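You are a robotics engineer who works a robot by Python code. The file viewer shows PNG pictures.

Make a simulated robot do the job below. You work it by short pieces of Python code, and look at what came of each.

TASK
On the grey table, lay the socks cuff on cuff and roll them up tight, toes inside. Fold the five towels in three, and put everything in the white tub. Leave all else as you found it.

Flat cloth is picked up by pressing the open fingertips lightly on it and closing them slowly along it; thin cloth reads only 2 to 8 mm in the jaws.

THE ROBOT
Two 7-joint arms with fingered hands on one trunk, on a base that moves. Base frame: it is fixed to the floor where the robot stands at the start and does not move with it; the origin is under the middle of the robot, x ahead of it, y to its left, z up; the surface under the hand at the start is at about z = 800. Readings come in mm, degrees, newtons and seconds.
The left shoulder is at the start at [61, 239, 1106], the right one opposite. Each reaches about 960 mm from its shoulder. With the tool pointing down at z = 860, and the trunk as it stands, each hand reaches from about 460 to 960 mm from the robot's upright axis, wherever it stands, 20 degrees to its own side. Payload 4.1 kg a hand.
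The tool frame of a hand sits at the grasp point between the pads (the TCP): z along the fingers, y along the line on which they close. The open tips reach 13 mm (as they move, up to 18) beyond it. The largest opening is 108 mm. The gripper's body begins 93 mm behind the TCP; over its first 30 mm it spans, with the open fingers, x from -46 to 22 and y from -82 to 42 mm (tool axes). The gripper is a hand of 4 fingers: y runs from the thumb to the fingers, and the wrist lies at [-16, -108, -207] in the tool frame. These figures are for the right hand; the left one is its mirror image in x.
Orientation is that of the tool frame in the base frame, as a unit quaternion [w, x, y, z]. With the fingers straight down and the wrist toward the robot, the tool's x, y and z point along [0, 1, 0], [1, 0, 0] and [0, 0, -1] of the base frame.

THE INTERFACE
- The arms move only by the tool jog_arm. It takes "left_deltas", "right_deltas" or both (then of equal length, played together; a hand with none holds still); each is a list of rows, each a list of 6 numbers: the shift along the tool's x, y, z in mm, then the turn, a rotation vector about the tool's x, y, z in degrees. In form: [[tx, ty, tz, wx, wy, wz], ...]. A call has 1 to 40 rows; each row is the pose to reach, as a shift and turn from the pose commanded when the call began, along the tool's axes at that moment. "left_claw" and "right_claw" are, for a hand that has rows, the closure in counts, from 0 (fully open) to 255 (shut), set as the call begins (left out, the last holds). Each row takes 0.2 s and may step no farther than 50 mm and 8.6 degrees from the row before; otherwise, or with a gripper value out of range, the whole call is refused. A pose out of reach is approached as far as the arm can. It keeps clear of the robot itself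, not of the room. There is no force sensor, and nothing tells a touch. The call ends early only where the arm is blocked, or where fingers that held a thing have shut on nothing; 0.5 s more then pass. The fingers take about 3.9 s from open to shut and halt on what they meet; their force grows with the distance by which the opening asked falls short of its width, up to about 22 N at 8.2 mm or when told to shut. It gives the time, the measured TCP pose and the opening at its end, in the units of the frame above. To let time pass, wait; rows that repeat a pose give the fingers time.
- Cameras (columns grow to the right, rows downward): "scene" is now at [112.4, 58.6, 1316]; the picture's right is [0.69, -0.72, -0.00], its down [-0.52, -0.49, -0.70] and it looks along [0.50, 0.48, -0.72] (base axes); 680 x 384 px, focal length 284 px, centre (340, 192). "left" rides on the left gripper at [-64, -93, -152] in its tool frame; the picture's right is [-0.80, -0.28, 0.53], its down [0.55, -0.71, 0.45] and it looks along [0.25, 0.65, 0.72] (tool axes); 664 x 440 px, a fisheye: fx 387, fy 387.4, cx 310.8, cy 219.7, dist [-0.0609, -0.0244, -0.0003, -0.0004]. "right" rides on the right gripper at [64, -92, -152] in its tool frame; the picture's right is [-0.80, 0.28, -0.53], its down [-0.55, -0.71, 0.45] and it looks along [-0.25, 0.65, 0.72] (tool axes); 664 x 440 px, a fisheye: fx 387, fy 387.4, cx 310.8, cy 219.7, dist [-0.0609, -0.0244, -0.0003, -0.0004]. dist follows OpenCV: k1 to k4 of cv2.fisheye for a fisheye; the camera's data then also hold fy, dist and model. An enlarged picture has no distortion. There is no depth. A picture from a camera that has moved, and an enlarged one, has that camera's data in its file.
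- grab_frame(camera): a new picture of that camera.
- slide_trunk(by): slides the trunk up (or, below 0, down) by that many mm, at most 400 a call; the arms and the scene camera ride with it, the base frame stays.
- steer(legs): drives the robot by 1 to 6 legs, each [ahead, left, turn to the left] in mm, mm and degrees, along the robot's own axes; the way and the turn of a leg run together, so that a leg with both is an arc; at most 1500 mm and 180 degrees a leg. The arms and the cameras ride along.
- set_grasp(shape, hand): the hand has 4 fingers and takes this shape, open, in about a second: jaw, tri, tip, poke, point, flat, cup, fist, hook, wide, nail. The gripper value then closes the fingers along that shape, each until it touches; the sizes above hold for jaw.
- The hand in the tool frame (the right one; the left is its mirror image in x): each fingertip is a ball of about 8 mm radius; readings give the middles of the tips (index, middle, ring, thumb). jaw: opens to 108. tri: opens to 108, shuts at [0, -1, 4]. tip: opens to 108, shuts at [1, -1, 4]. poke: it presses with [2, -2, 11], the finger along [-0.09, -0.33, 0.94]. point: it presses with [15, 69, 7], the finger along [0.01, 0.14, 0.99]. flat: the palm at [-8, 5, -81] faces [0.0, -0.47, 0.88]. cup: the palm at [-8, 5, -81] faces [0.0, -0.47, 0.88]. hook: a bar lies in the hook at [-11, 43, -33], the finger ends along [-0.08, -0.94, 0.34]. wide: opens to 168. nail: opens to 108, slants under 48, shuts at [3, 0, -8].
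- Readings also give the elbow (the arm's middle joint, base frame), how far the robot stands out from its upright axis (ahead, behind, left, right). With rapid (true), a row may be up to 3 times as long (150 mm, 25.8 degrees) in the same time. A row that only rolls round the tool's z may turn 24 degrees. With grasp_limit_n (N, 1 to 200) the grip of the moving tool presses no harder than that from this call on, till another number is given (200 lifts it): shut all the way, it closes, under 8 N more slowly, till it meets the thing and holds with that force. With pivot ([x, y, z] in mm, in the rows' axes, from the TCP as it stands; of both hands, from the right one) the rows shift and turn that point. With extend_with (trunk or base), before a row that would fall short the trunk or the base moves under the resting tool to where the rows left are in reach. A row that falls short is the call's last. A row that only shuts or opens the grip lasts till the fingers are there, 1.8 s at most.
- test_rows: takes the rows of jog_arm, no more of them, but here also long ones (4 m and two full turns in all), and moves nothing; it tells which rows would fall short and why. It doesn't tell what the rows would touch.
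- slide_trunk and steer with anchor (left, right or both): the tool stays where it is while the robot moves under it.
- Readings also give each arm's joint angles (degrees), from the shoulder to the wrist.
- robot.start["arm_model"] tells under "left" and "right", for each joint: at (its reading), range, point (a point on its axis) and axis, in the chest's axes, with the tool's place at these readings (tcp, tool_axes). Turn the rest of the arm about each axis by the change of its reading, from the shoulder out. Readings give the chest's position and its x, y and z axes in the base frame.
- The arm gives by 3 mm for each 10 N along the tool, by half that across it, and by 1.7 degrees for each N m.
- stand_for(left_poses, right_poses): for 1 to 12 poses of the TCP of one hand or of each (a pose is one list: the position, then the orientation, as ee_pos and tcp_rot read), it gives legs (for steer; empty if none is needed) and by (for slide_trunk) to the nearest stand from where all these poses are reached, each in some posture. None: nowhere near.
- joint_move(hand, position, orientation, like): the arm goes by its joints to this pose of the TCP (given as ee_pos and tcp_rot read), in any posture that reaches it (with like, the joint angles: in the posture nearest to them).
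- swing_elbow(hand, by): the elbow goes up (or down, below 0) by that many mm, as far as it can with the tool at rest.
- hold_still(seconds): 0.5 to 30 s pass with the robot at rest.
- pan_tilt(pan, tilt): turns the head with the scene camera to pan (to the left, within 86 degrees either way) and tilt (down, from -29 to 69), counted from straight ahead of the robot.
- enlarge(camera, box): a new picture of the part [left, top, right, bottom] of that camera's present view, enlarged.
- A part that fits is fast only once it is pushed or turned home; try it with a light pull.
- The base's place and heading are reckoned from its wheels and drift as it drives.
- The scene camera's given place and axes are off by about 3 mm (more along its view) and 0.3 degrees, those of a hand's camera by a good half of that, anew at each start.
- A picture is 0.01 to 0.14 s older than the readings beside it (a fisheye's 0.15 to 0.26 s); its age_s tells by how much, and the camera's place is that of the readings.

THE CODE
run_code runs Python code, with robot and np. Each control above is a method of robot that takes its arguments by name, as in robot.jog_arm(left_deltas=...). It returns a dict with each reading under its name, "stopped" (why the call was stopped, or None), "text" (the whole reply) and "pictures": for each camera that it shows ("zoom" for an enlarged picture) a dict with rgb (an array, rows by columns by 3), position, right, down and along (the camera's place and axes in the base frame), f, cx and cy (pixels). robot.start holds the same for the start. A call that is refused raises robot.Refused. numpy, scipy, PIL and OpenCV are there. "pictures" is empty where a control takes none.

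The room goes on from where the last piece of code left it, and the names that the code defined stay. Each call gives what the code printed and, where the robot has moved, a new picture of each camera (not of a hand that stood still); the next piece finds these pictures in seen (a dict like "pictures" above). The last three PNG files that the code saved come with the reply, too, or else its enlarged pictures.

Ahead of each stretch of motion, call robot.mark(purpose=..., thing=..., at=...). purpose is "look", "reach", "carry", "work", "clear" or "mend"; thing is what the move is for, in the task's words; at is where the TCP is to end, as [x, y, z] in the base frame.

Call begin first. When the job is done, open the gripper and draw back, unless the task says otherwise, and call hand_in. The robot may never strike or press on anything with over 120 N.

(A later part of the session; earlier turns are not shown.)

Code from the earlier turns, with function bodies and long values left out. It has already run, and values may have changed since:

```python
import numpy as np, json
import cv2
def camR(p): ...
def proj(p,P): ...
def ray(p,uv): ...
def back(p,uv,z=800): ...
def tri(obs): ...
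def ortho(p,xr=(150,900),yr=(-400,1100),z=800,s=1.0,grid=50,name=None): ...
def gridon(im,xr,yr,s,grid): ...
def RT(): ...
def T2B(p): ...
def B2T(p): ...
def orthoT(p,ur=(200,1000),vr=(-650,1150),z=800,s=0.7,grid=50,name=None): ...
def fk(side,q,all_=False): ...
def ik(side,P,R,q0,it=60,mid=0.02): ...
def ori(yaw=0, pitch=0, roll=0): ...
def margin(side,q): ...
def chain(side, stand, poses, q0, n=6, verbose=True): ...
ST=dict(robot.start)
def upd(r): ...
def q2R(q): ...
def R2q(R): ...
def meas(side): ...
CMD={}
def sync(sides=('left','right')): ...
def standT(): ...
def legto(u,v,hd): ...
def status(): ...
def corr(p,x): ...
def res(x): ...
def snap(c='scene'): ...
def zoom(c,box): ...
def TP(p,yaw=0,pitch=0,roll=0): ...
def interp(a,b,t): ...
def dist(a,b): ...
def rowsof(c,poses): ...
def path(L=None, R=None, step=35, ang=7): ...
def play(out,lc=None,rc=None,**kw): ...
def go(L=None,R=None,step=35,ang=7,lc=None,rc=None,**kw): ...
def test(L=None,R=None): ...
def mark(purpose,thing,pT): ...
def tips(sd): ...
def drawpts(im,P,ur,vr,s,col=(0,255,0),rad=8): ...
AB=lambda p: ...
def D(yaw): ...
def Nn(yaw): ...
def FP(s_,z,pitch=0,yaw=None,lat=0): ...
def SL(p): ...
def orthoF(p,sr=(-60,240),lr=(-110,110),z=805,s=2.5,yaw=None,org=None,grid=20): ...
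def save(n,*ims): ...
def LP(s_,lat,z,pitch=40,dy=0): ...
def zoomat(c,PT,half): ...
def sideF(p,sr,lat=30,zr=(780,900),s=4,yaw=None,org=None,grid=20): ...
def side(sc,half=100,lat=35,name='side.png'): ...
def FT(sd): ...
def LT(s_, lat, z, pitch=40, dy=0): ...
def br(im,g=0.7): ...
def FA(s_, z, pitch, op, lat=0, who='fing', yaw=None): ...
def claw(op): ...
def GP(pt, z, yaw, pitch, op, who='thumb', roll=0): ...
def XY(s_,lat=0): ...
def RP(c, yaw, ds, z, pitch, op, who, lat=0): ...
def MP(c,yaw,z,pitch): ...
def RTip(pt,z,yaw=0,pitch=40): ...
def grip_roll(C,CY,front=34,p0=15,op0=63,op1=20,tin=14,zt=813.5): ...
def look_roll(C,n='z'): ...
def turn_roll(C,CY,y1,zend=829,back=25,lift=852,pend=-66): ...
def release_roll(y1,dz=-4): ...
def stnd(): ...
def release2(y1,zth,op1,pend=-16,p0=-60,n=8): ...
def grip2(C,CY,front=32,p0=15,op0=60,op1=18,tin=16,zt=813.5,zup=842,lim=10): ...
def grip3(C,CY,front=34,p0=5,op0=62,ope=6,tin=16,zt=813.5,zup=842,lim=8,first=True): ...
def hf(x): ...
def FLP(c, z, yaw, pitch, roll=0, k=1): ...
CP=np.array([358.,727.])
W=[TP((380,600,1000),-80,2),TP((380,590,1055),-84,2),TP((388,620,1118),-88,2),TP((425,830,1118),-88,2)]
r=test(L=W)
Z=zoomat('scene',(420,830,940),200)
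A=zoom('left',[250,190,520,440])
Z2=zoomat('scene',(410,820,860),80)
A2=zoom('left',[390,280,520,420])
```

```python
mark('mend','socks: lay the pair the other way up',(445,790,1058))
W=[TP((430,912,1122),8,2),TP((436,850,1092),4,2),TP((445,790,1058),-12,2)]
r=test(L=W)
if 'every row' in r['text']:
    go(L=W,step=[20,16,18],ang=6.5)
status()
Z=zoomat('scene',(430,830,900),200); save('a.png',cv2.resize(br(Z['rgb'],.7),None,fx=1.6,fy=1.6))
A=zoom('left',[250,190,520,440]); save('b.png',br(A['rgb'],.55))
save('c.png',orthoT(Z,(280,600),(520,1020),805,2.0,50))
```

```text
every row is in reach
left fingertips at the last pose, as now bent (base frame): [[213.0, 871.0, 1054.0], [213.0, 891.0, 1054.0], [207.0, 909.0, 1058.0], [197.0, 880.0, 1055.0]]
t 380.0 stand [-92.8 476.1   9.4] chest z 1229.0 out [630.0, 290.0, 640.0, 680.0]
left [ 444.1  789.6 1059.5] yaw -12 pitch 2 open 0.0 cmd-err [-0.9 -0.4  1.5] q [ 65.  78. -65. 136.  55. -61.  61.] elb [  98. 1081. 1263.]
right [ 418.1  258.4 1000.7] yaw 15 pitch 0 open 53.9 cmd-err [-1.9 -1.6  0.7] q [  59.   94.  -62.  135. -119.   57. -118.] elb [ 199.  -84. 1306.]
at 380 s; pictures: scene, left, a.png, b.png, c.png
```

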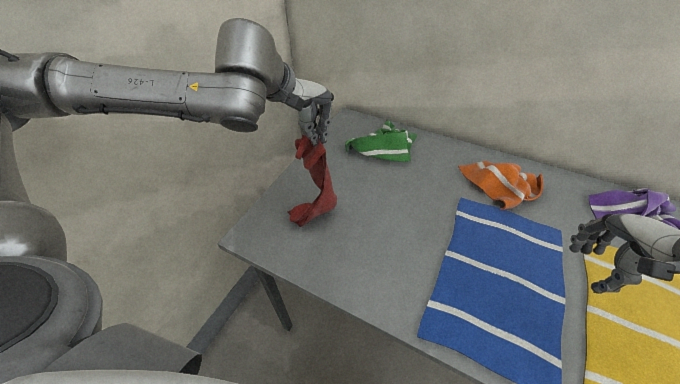

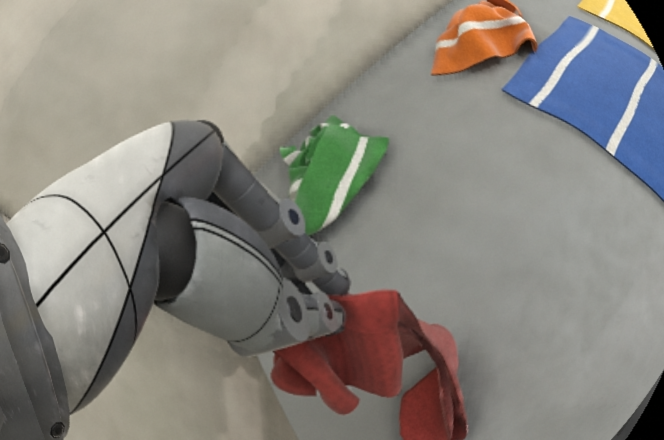

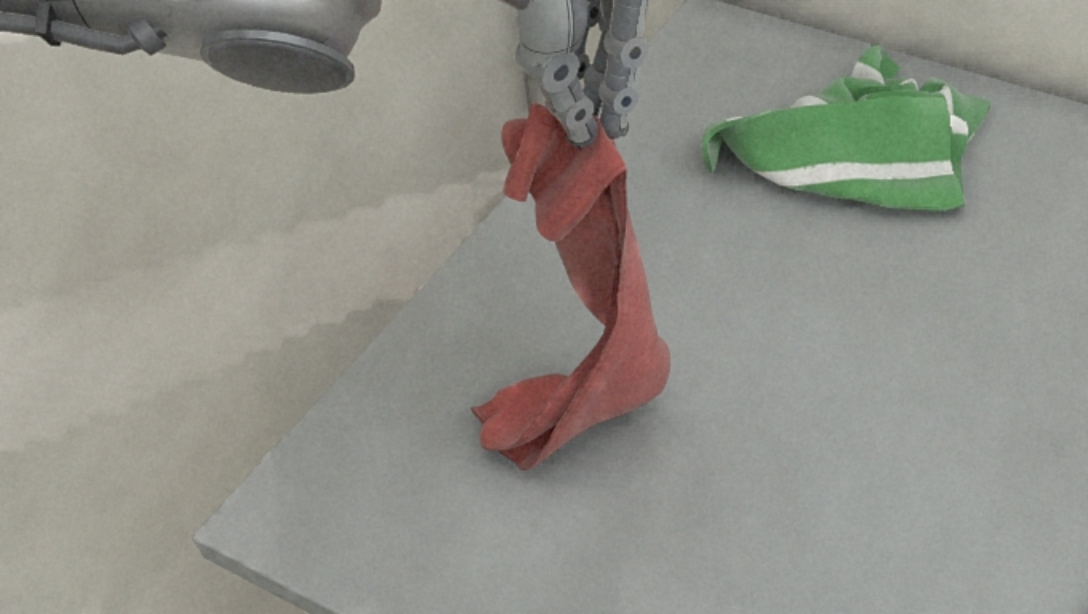

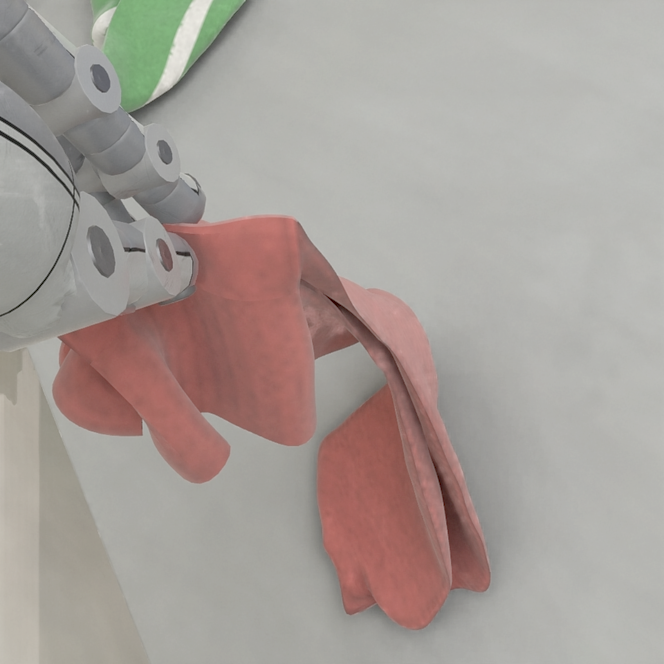

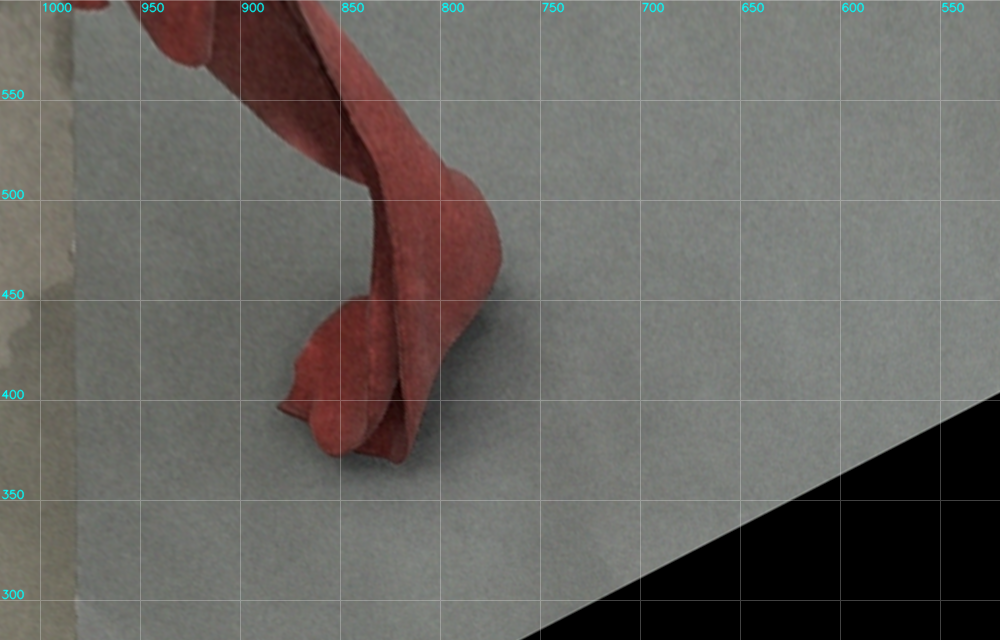

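```python
mark('mend','socks: lay the pair the other way up',(440,585,838))
W=[TP((468,715,990),-50,2),TP((462,640,905),-84,2),TP((442,585,840),-100,2)]
r=test(L=W)
if 'every row' in r['text']:
    go(L=W,step=[20,22,18],ang=6.5)
status()
Z=zoomat('scene',(430,730,820),200); save('a.png',cv2.resize(br(Z['rgb'],.7),None,fx=1.6,fy=1.6))
A=zoom('left',[250,190,520,440]); save('b.png',br(A['rgb'],.55))
save('c.png',orthoT(Z,(280,600),(480,980),805,2.0,50))
```

```text
every row is in reach
left fingertips at the last pose, as now bent (base frame): [[254.0, 679.0, 836.0], [273.0, 681.0, 838.0], [291.0, 686.0, 840.0], [261.0, 694.0, 837.0]]
t 384.4 stand [-92.8 476.1   9.4] chest z 1228.9 out [650.0, 290.0, 470.0, 680.0]
left [441.1 584.5 840.9] yaw -100 pitch 2 open 0.0 cmd-err [-0.9 -0.5  0.9] q [ 65.  42. -77. 103. 102. -50. -48.] elb [ 257.  945. 1143.]
right [ 418.3  257.7 1000.5] yaw 15 pitch 0 open 53.9 cmd-err [-1.7 -2.3  0.5] q [  59.   94.  -62.  135. -119.   57. -118.] elb [ 199.  -84. 1306.]
at 384 s; pictures: scene, left, a.png, b.png, c.png
```

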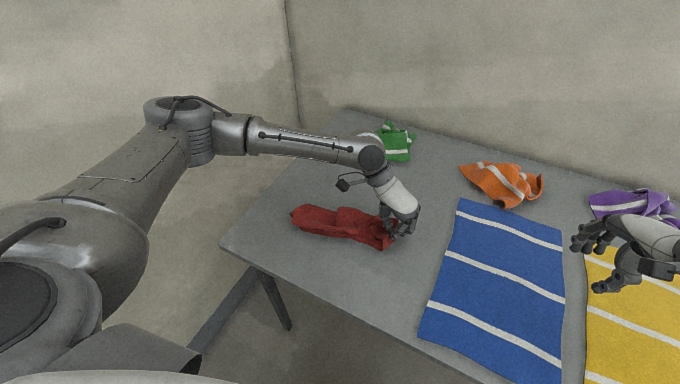

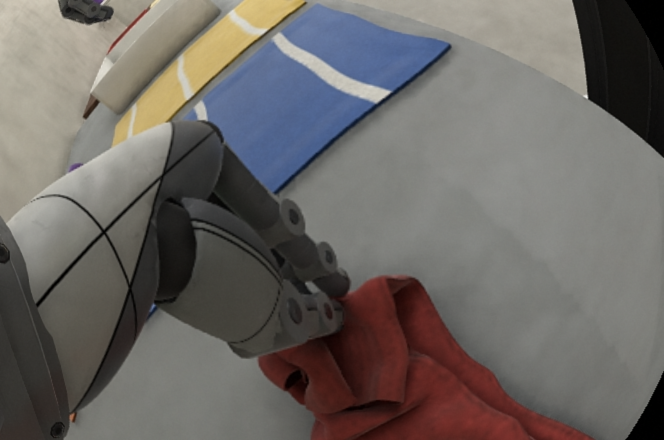

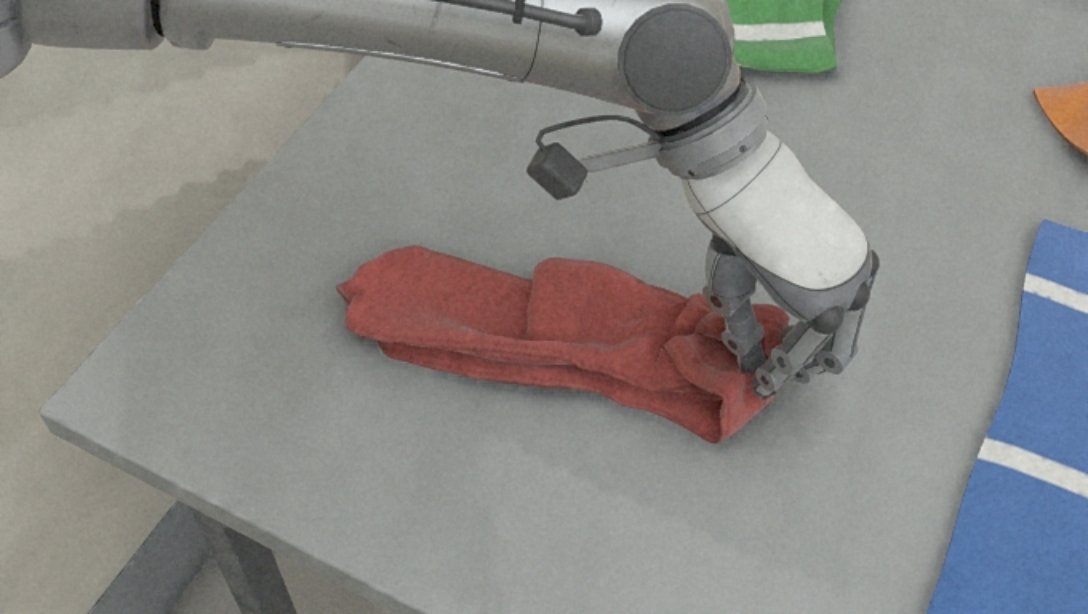

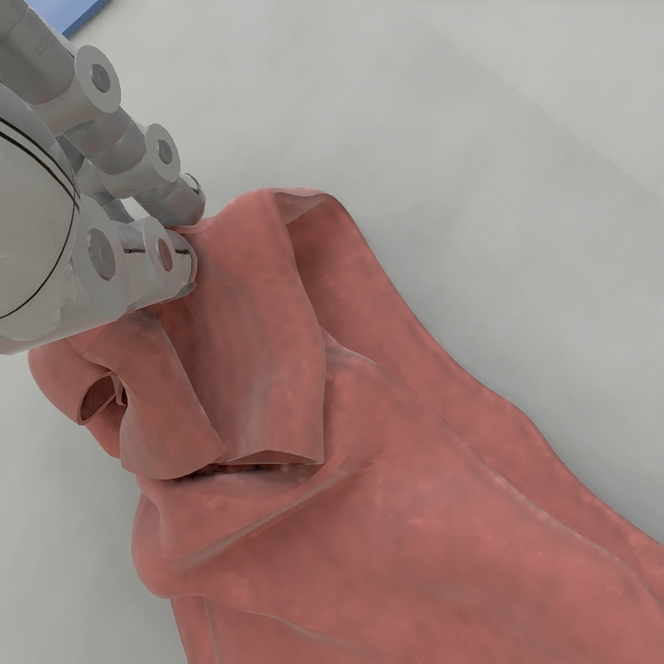

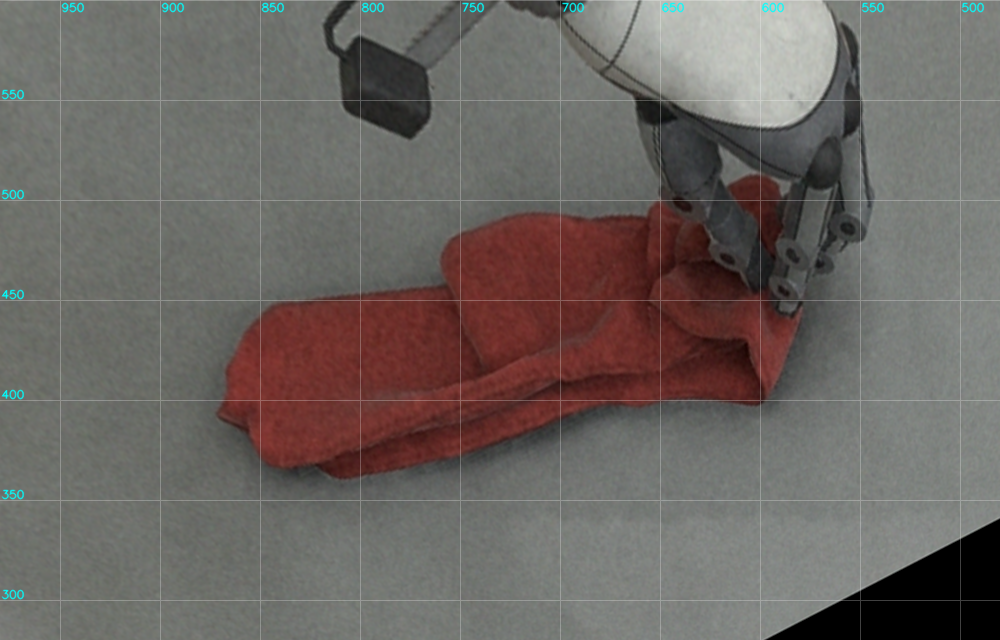

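```python
mark('clear','socks',(440,575,890))
rows=[TP((442,585-1.5*i,z),-100,2) for i,z in enumerate([836,832,832,836,846,860,876,890])]
play({'left':rows},lc=claw(40))
status()
Z=zoomat('scene',(430,730,820),200); save('a.png',cv2.resize(br(Z['rgb'],.7),None,fx=1.6,fy=1.6))
A=zoom('left',[250,190,520,440]); save('b.png',br(A['rgb'],.55))
Z2=zoomat('scene',(405,830,810),70); save('c.png',cv2.resize(br(Z2['rgb'],.6),None,fx=1.6,fy=1.6))
```

```text
t 386.5 stand [-92.9 476.1   9.4] chest z 1228.9 out [650.0, 290.0, 470.0, 680.0]
left [442.1 573.7 891.8] yaw -100 pitch 2 open 39.8 cmd-err [ 0.1 -0.8  1.8] q [ 69.  43. -74. 106. 103. -53. -44.] elb [ 263.  947. 1168.]
right [ 418.5  257.4 1000.3] yaw 15 pitch 0 open 53.9 cmd-err [-1.5 -2.6  0.3] q [  59.   94.  -62.  135. -119.   57. -118.] elb [ 199.  -84. 1306.]
at 386 s; pictures: scene, left, a.png, b.png, c.png
```

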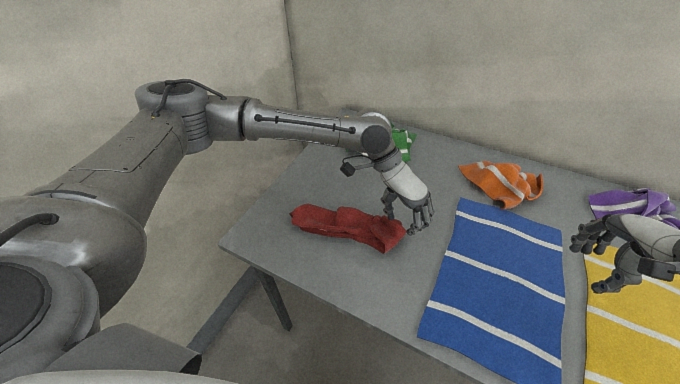

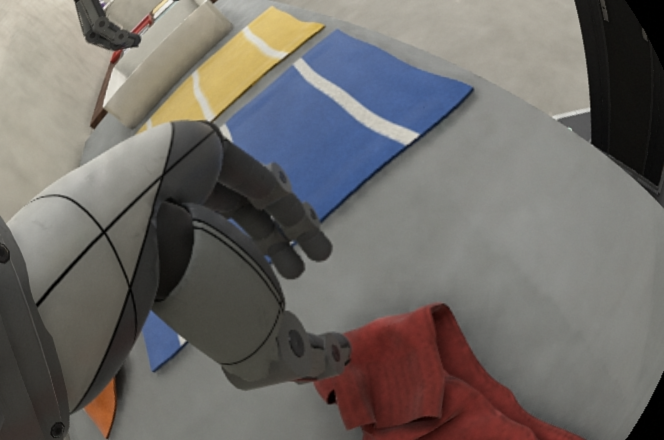

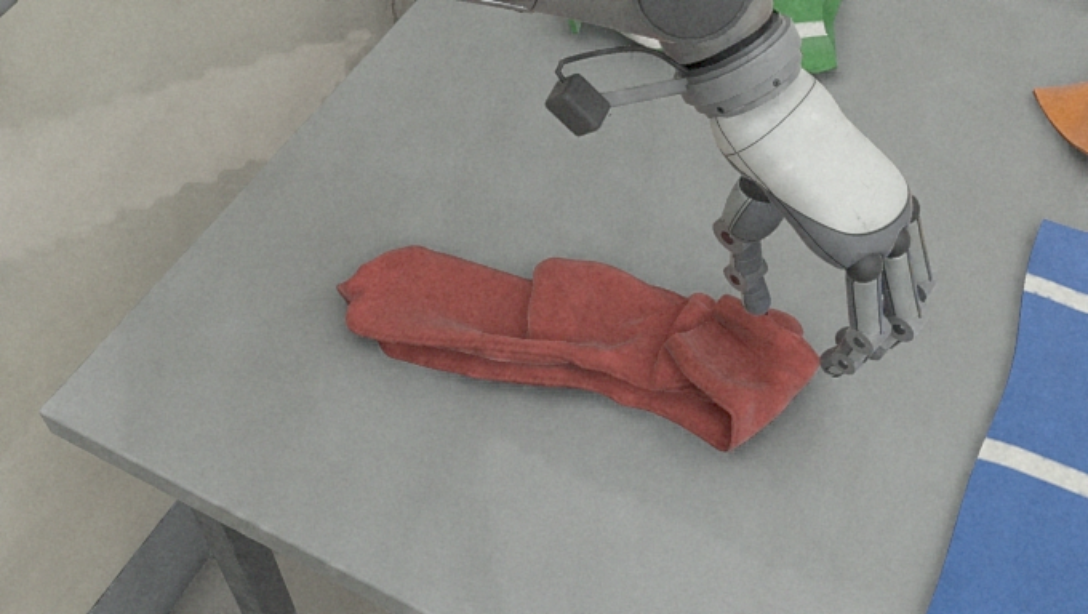

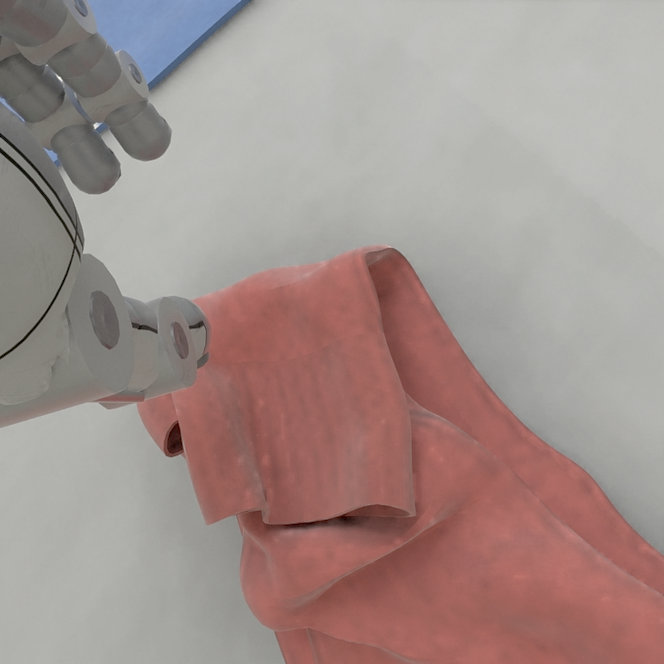

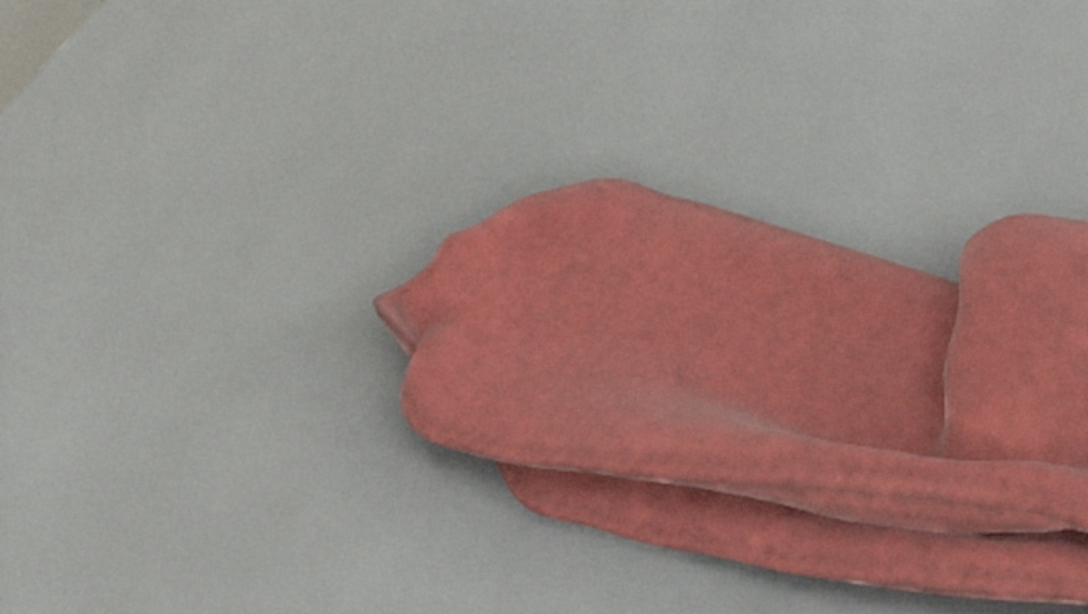

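```python
Z=zoomat('scene',(440,620,815),70); save('a.png',cv2.resize(br(Z['rgb'],.6),None,fx=1.6,fy=1.6))
A=zoom('left',[290,280,480,440]); save('b.png',cv2.resize(br(A['rgb'],.55),None,fx=1.4,fy=1.4))
save('c.png',br(orthoT(Z,(380,530),(540,720),815,5,20),.7))
```

```text
at 386 s; pictures: a.png, b.png, c.png
```

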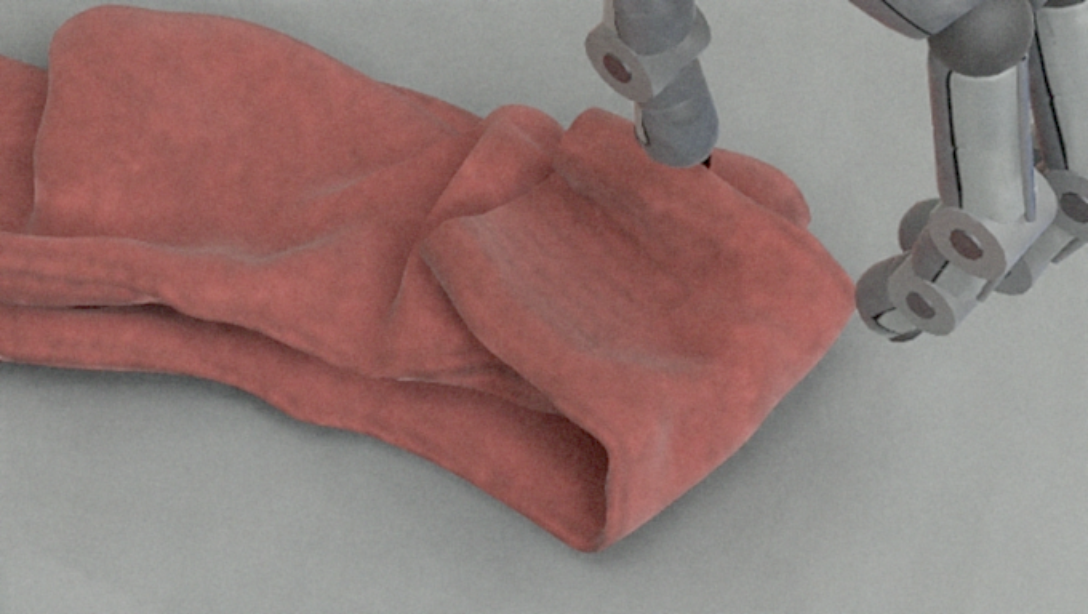

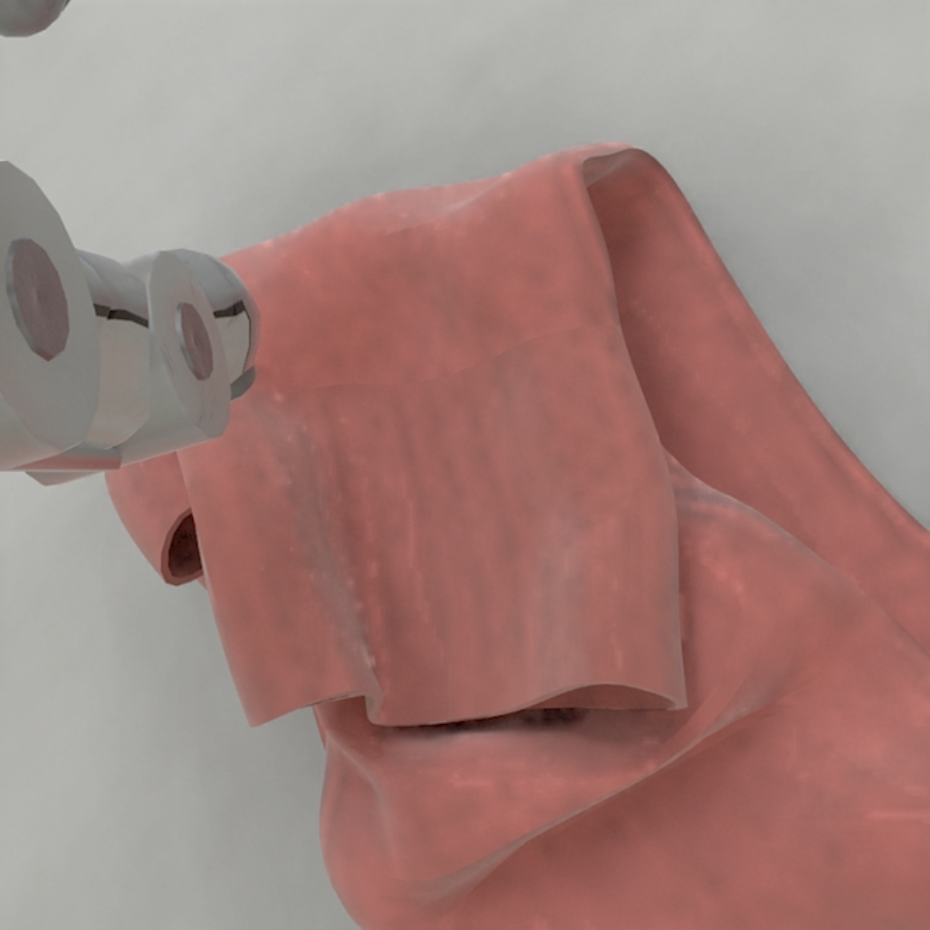

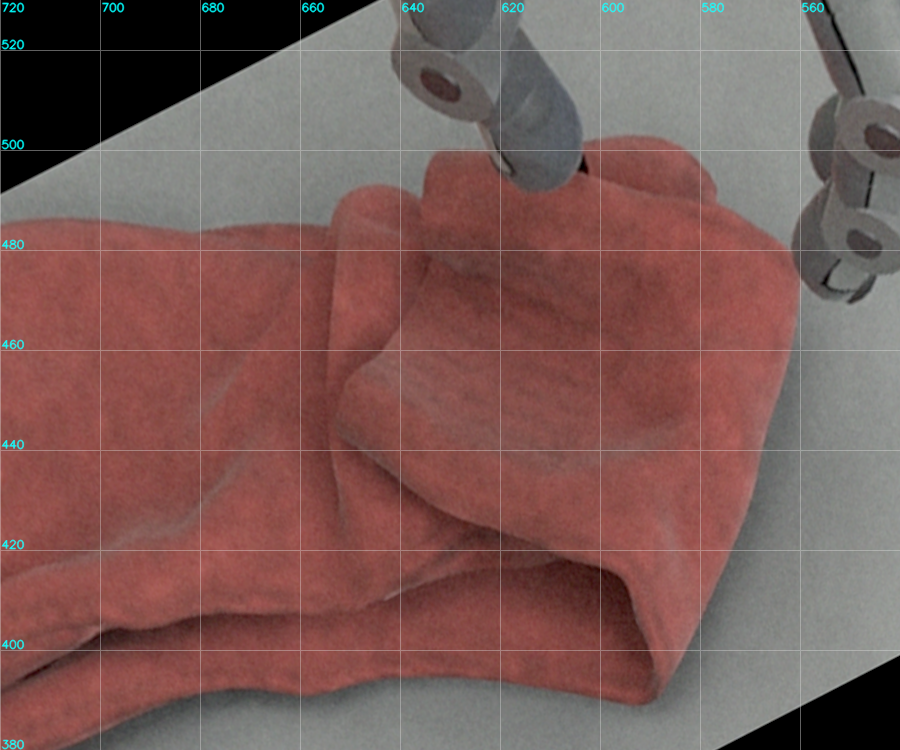

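```python
for nm,a,b in [('near corner',(686,708),(420,250)),('far corner',(252,726),(585,112)),('notch',(372,722),(555,172)),('ridge far',(400,900),(500,108)),('nose near bottom',(640,150),(592,550)),('nose near top',(578,165),(606,445)),('inner cuff far',(165,575),(712,158))]:
    X,er=tri([(A,np.array(a)/1.4),(Z,np.array(b)/1.6)]); print(nm,B2T(X),np.round(er,1))
```

```text
near corner [436.3 648.8 827.9] [1.2 1.2]
far corner [478.7 627.1 844.2] [3. 3.]
notch [471.5 630.2 827. ] [2.1 2.1]
ridge far [478.  647.7 832. ] [1.1 1.1]
nose near bottom [395.4 587.9 810.8] [3.2 3.2]
nose near top [404.2 592.9 835.3] [1.4 1.4]
inner cuff far [487.8 599.9 831.5] [1.6 1.6]
at 386 s; pictures: none, as the robot has not moved
```

```python
mark('mend','socks: open the folded cuffs',(432,520,835))
Y=-104; c0=np.array([450.,622.])
W=[GP(c0,852,Y,-10,40,'fing'),GP(c0,828,Y,-10,40,'fing'),GP(c0+60*D(Y),825,Y,-8,40,'fing'),GP(c0+135*D(Y),822,Y,-4,40,'fing'),GP(c0+150*D(Y),870,Y,-2,40,'fing')]
go(L=W,step=[25,12,12,13,25])
status()
Z=zoomat('scene',(430,620,815),150); save('a.png',cv2.resize(br(Z['rgb'],.7),None,fx=1.6,fy=1.6))
Z=zoomat('scene',(430,700,820),220)
save('c.png',orthoT(Z,(280,600),(440,940),808,2.0,50))
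```

```text
t 390.8 stand [-92.9 476.1   9.4] chest z 1228.9 out [610.0, 290.0, 410.0, 680.0]
left [419.9 502.1 876.8] yaw -104 pitch -2 open 39.8 cmd-err [-0.6 -1.3  1.4] q [ 72.  34. -79. 107.  94. -52. -34.] elb [ 295.  892. 1160.]
right [ 418.4  257.3 1000.3] yaw 15 pitch 0 open 53.9 cmd-err [-1.6 -2.7  0.3] q [  59.   94.  -62.  135. -119.   57. -118.] elb [ 199.  -84. 1306.]
at 391 s; pictures: scene, left, a.png, c.png
```

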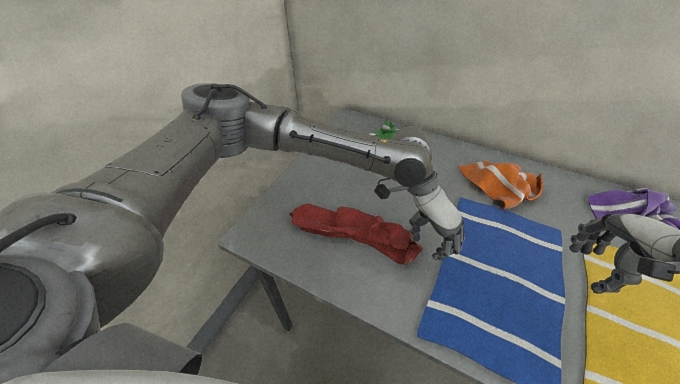

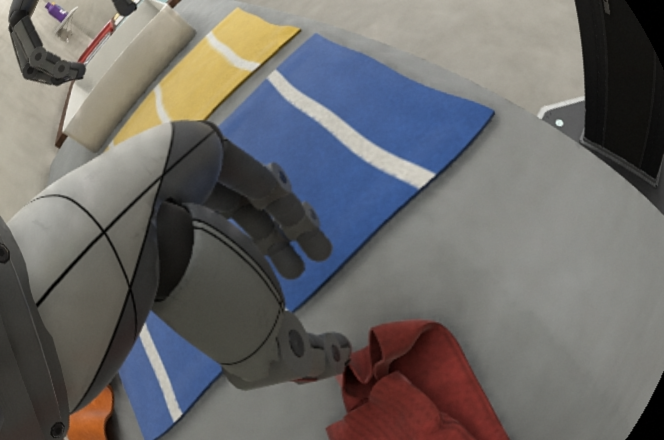

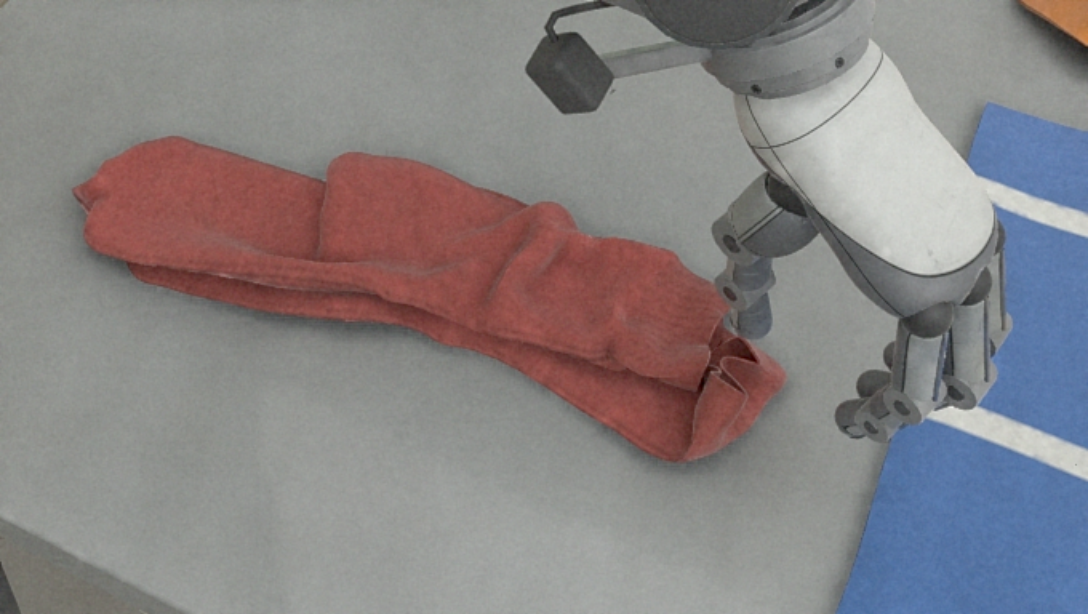

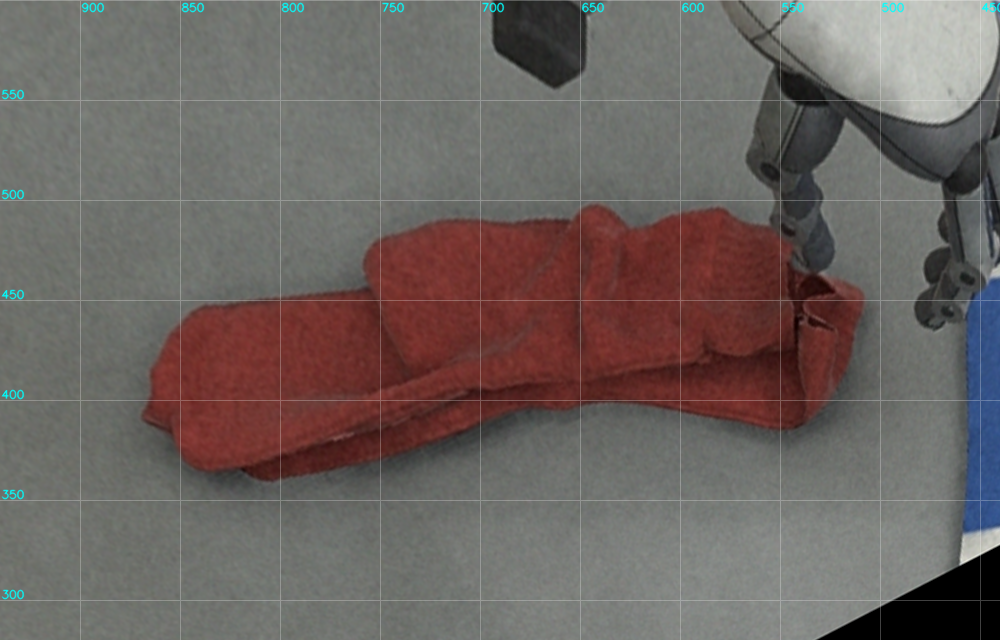

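```python
Y=-80; C=np.array([404.,817.])
mark('work','roll the socks, toes inside',(404,817,815))
W=[TP((415,680,890),-92,2),GP(C,850,Y,3,0,'mid'),GP(C,812,Y,4,0,'mid')]
go(L=W,step=[40,32,13])
print(ST['left_opening'],tips('left'))
rows=[GP(C,812-1.5*min(1,(i+1)/5),Y,4-2*min(1,(i+1)/5),0,'mid') for i in range(8)]
play({'left':rows},lc=255,grasp_limit_n=20)
print(ST['left_opening'],tips('left'),B2T(meas('left')[0])-B2T(CMD['left'][0]))
L_,Zc=look_roll(C,'a')
```

```text
39.9 [[399.  788.2 815.5]
 [417.4 791.9 814.9]
 [436.2 793.5 819.2]
 [400.8 844.6 812.1]]
0.0 [[394.2 812.4 813.1]
 [412.5 813.6 813.3]
 [430.1 821.6 816.8]
 [399.9 830.5 811.9]] [-1.3 -0.3  2.8]
at 396 s; pictures: scene, left, a.png
```

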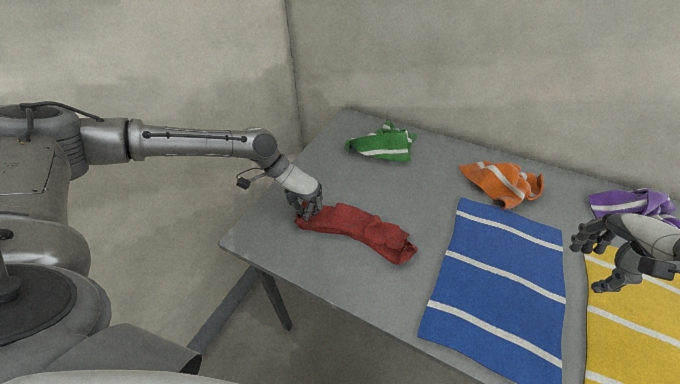

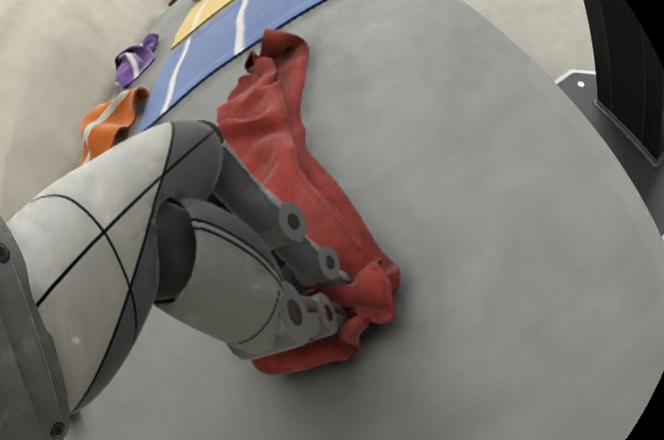

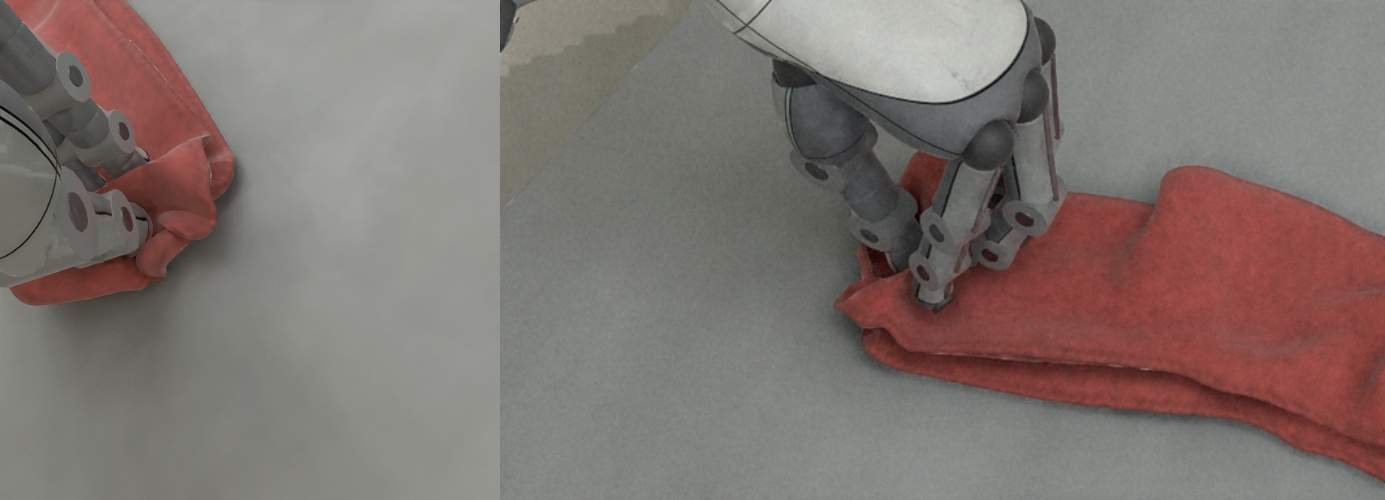

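```python
W=[GP(C+2*D(Y),830,Y,-6,0,'mid'),GP(C+14*D(Y),846,Y,-30,0,'mid')]
go(L=W,step=10,ang=6.5)
print(ST['left_opening'],tips('left'))
L_,Zc=look_roll(C,'a')
A=zoom('left',[250,200,470,420]); save('b.png',br(A['rgb'],.55))
```

```text
0.0 [[395.9 799.  845.2]
 [415.5 804.2 846.5]
 [433.8 805.9 850.8]
 [403.  810.9 853.2]]
at 399 s; pictures: scene, left, a.png, b.png
```

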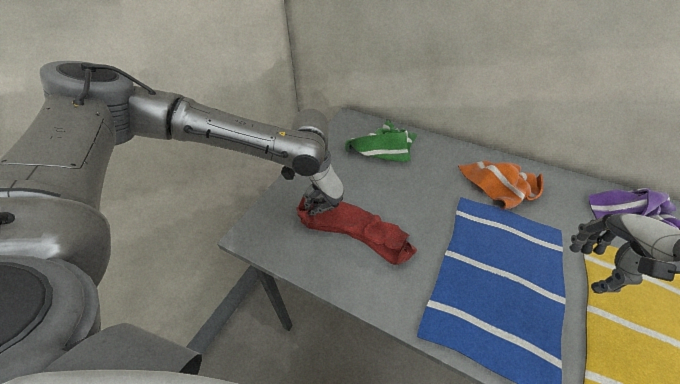

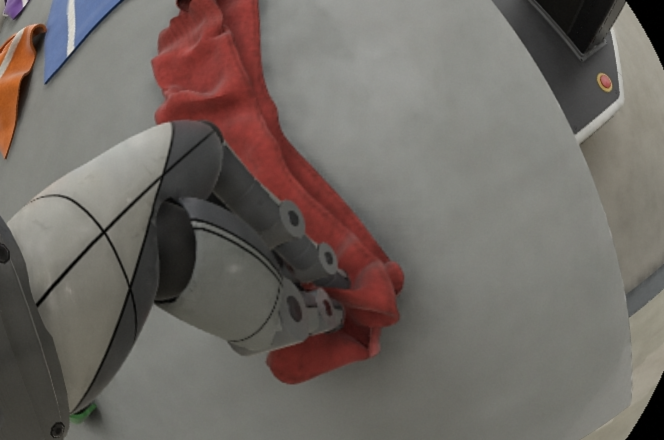

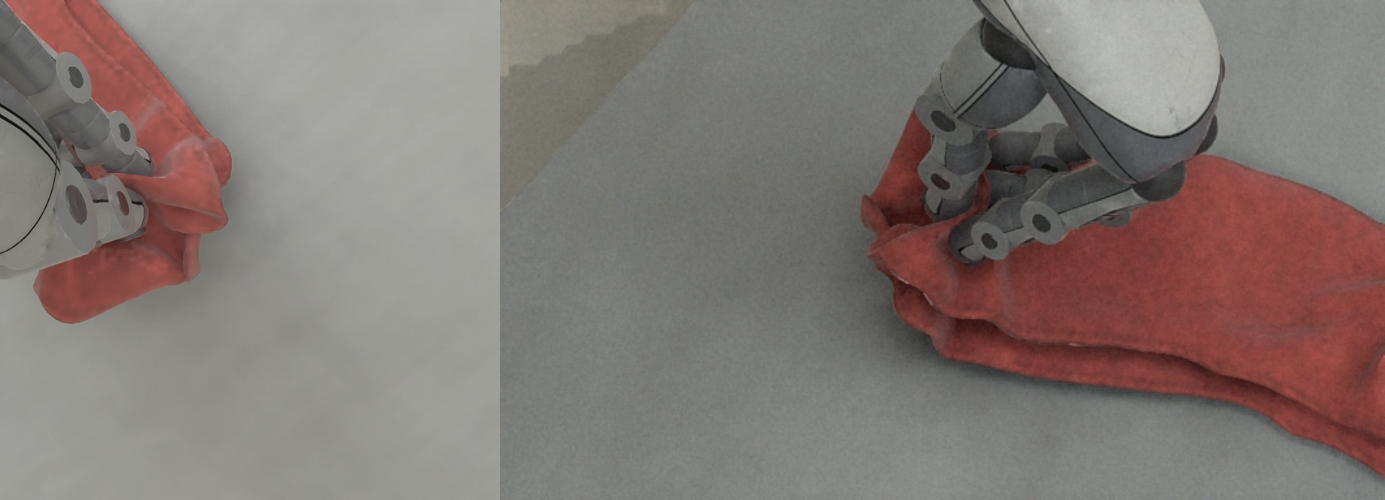

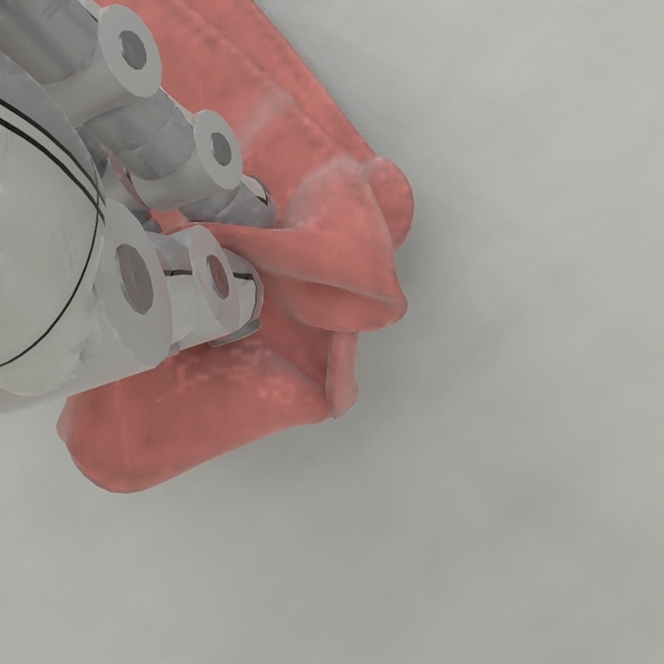

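```python
def release3(Y,zth,op1,p0,pend=-14,n=8,zf=816,fwd=0):
    th=tips('left')[3]-(B2T(meas('left')[0])-B2T(CMD['left'][0])); op0=ST['left_opening']; rows=[]
    for i in range(1,n+1):
        op=min(op1,op0+5.6*(i-0.5)); p=p0+(pend-p0)*i/n
        z=max(th[2]+(zth-th[2])*min(1,1.5*i/n), zf+(op+17)*np.sin(np.radians(-p)))
        rows.append(GP(th[:2]+fwd*i/n*D(Y),z,Y,p,op,'thumb'))
    play({'left':rows},lc=claw(op1)); print('open',ST['left_opening'],tips('left'))
W=[GP(C+32*D(Y),842,Y,-48,0,'mid'),GP(C+48*D(Y),827,Y,-56,0,'mid')]
go(L=W,step=10,ang=6.5)
print(tips('left'),B2T(meas('left')[0])-B2T(CMD['left'][0]))
L_,Zc=look_roll(C+35*D(Y),'a')
release3(Y,821,28,-56,pend=-4,n=8,zf=816)
L_,Zc=look_roll(C+35*D(Y),'b')
save('c.png',br(orthoT(Zc,(340,490),(700,880),815,5.0,20),.7))
```

```text
[[402.  766.  826. ]
 [423.  769.5 828.1]
 [440.4 770.4 831. ]
 [410.  773.4 837.8]] [-0.5 -1.5  2.4]
open 21.8 [[409.3 733.  819.6]
 [427.6 734.9 818.9]
 [444.1 741.8 823. ]
 [410.7 765.9 823.2]]
at 403 s; pictures: scene, left, a.png, b.png, c.png
```

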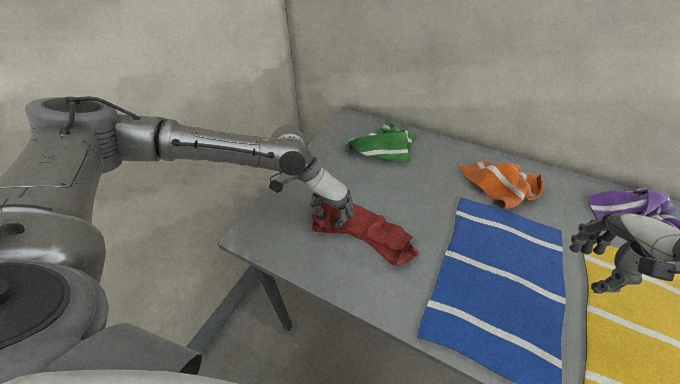

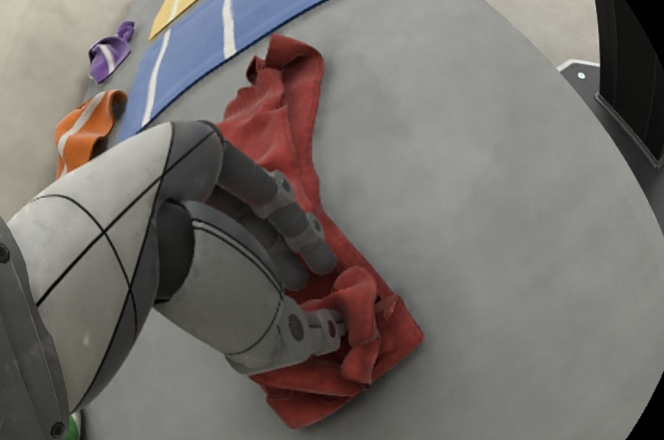

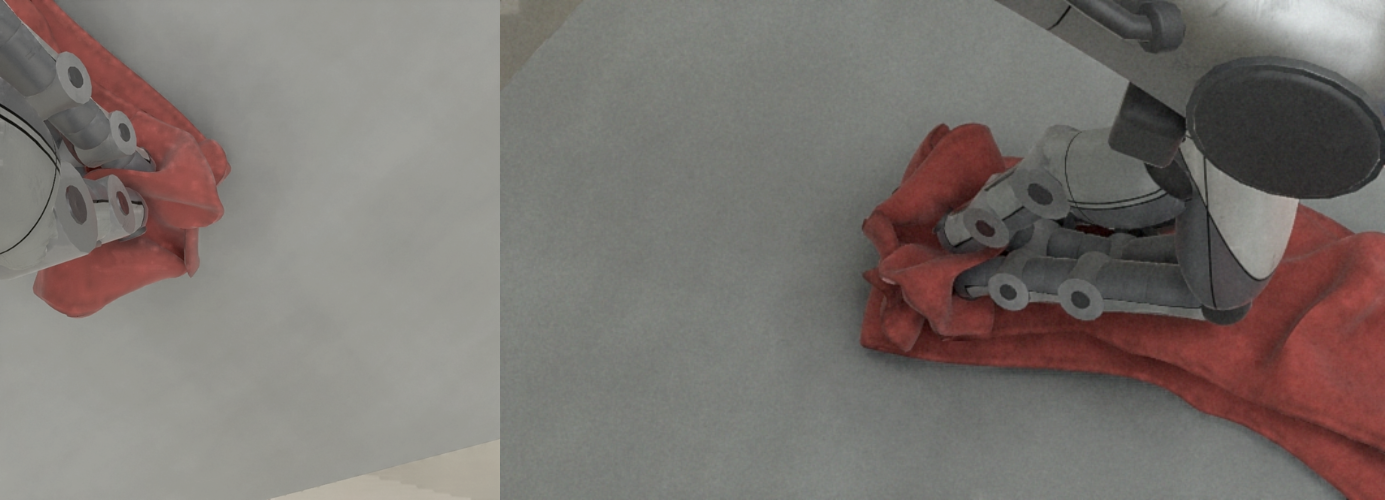

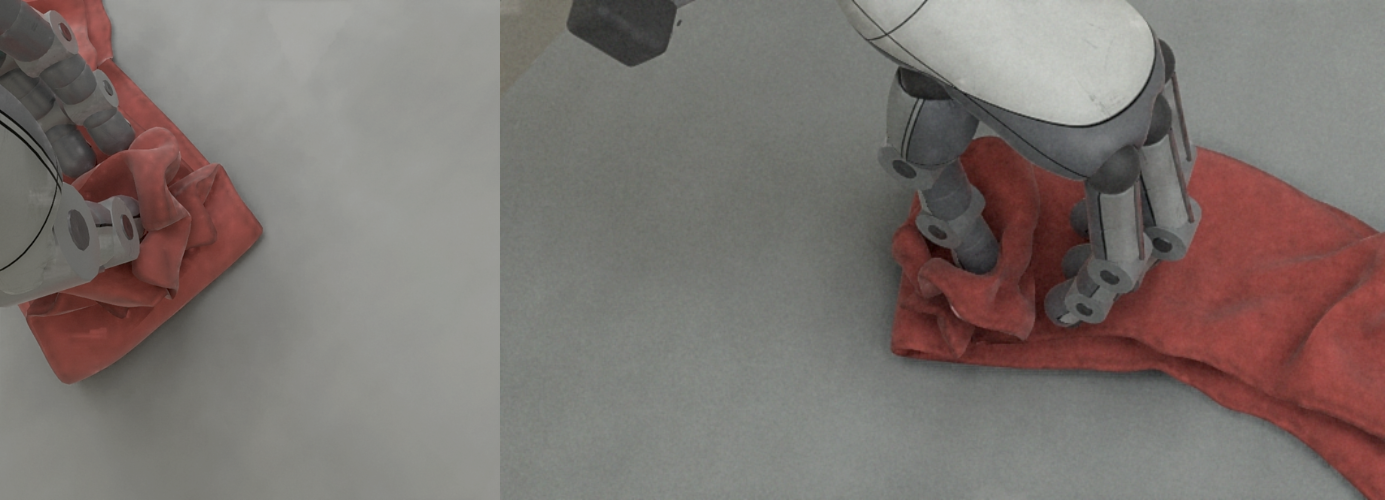

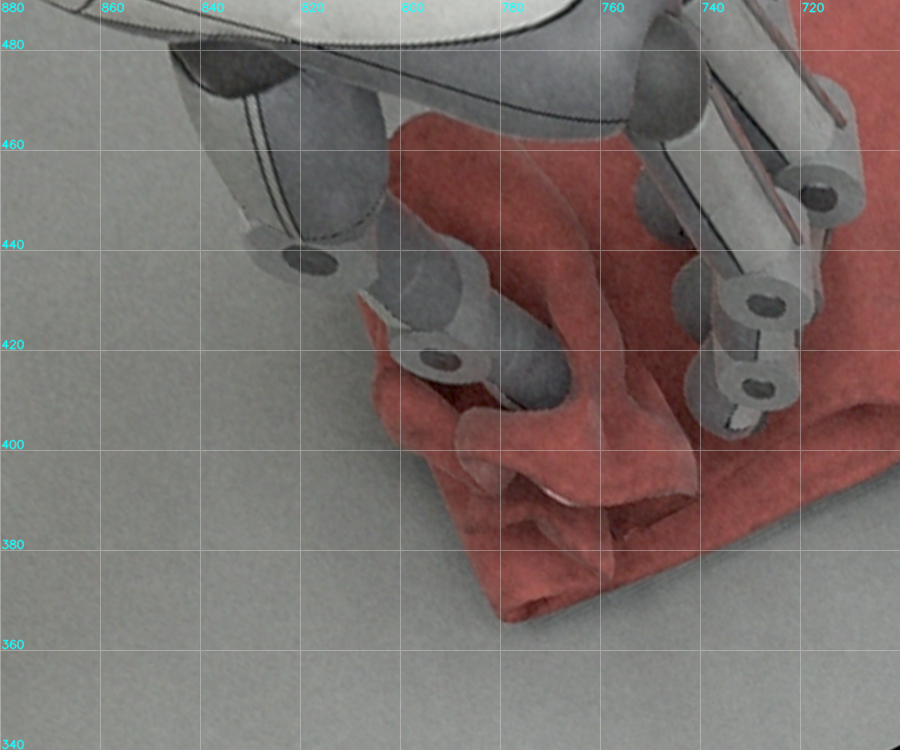

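```python
Y=-70
P0=B2T(CMD['left'][0])
W=[TP((P0[0],P0[1],P0[2]+16),-80,-4),TP((P0[0]-2,P0[1]+8,P0[2]+36),-78,0),GP((404,793),858,Y,6,0,'mid')]
go(L=W,step=[8,11,18],ang=6)
print(ST['left_opening'],tips('left'))
L_,Zc=look_roll((405,780),'a')
save('c.png',br(orthoT(Zc,(340,490),(700,880),812,5.0,20),.7))
```

```text
28.6 [[401.6 770.3 860.8]
 [418.9 775.  861. ]
 [436.5 781.8 864.5]
 [395.4 813.5 856.9]]
at 406 s; pictures: scene, left, a.png, c.png
```

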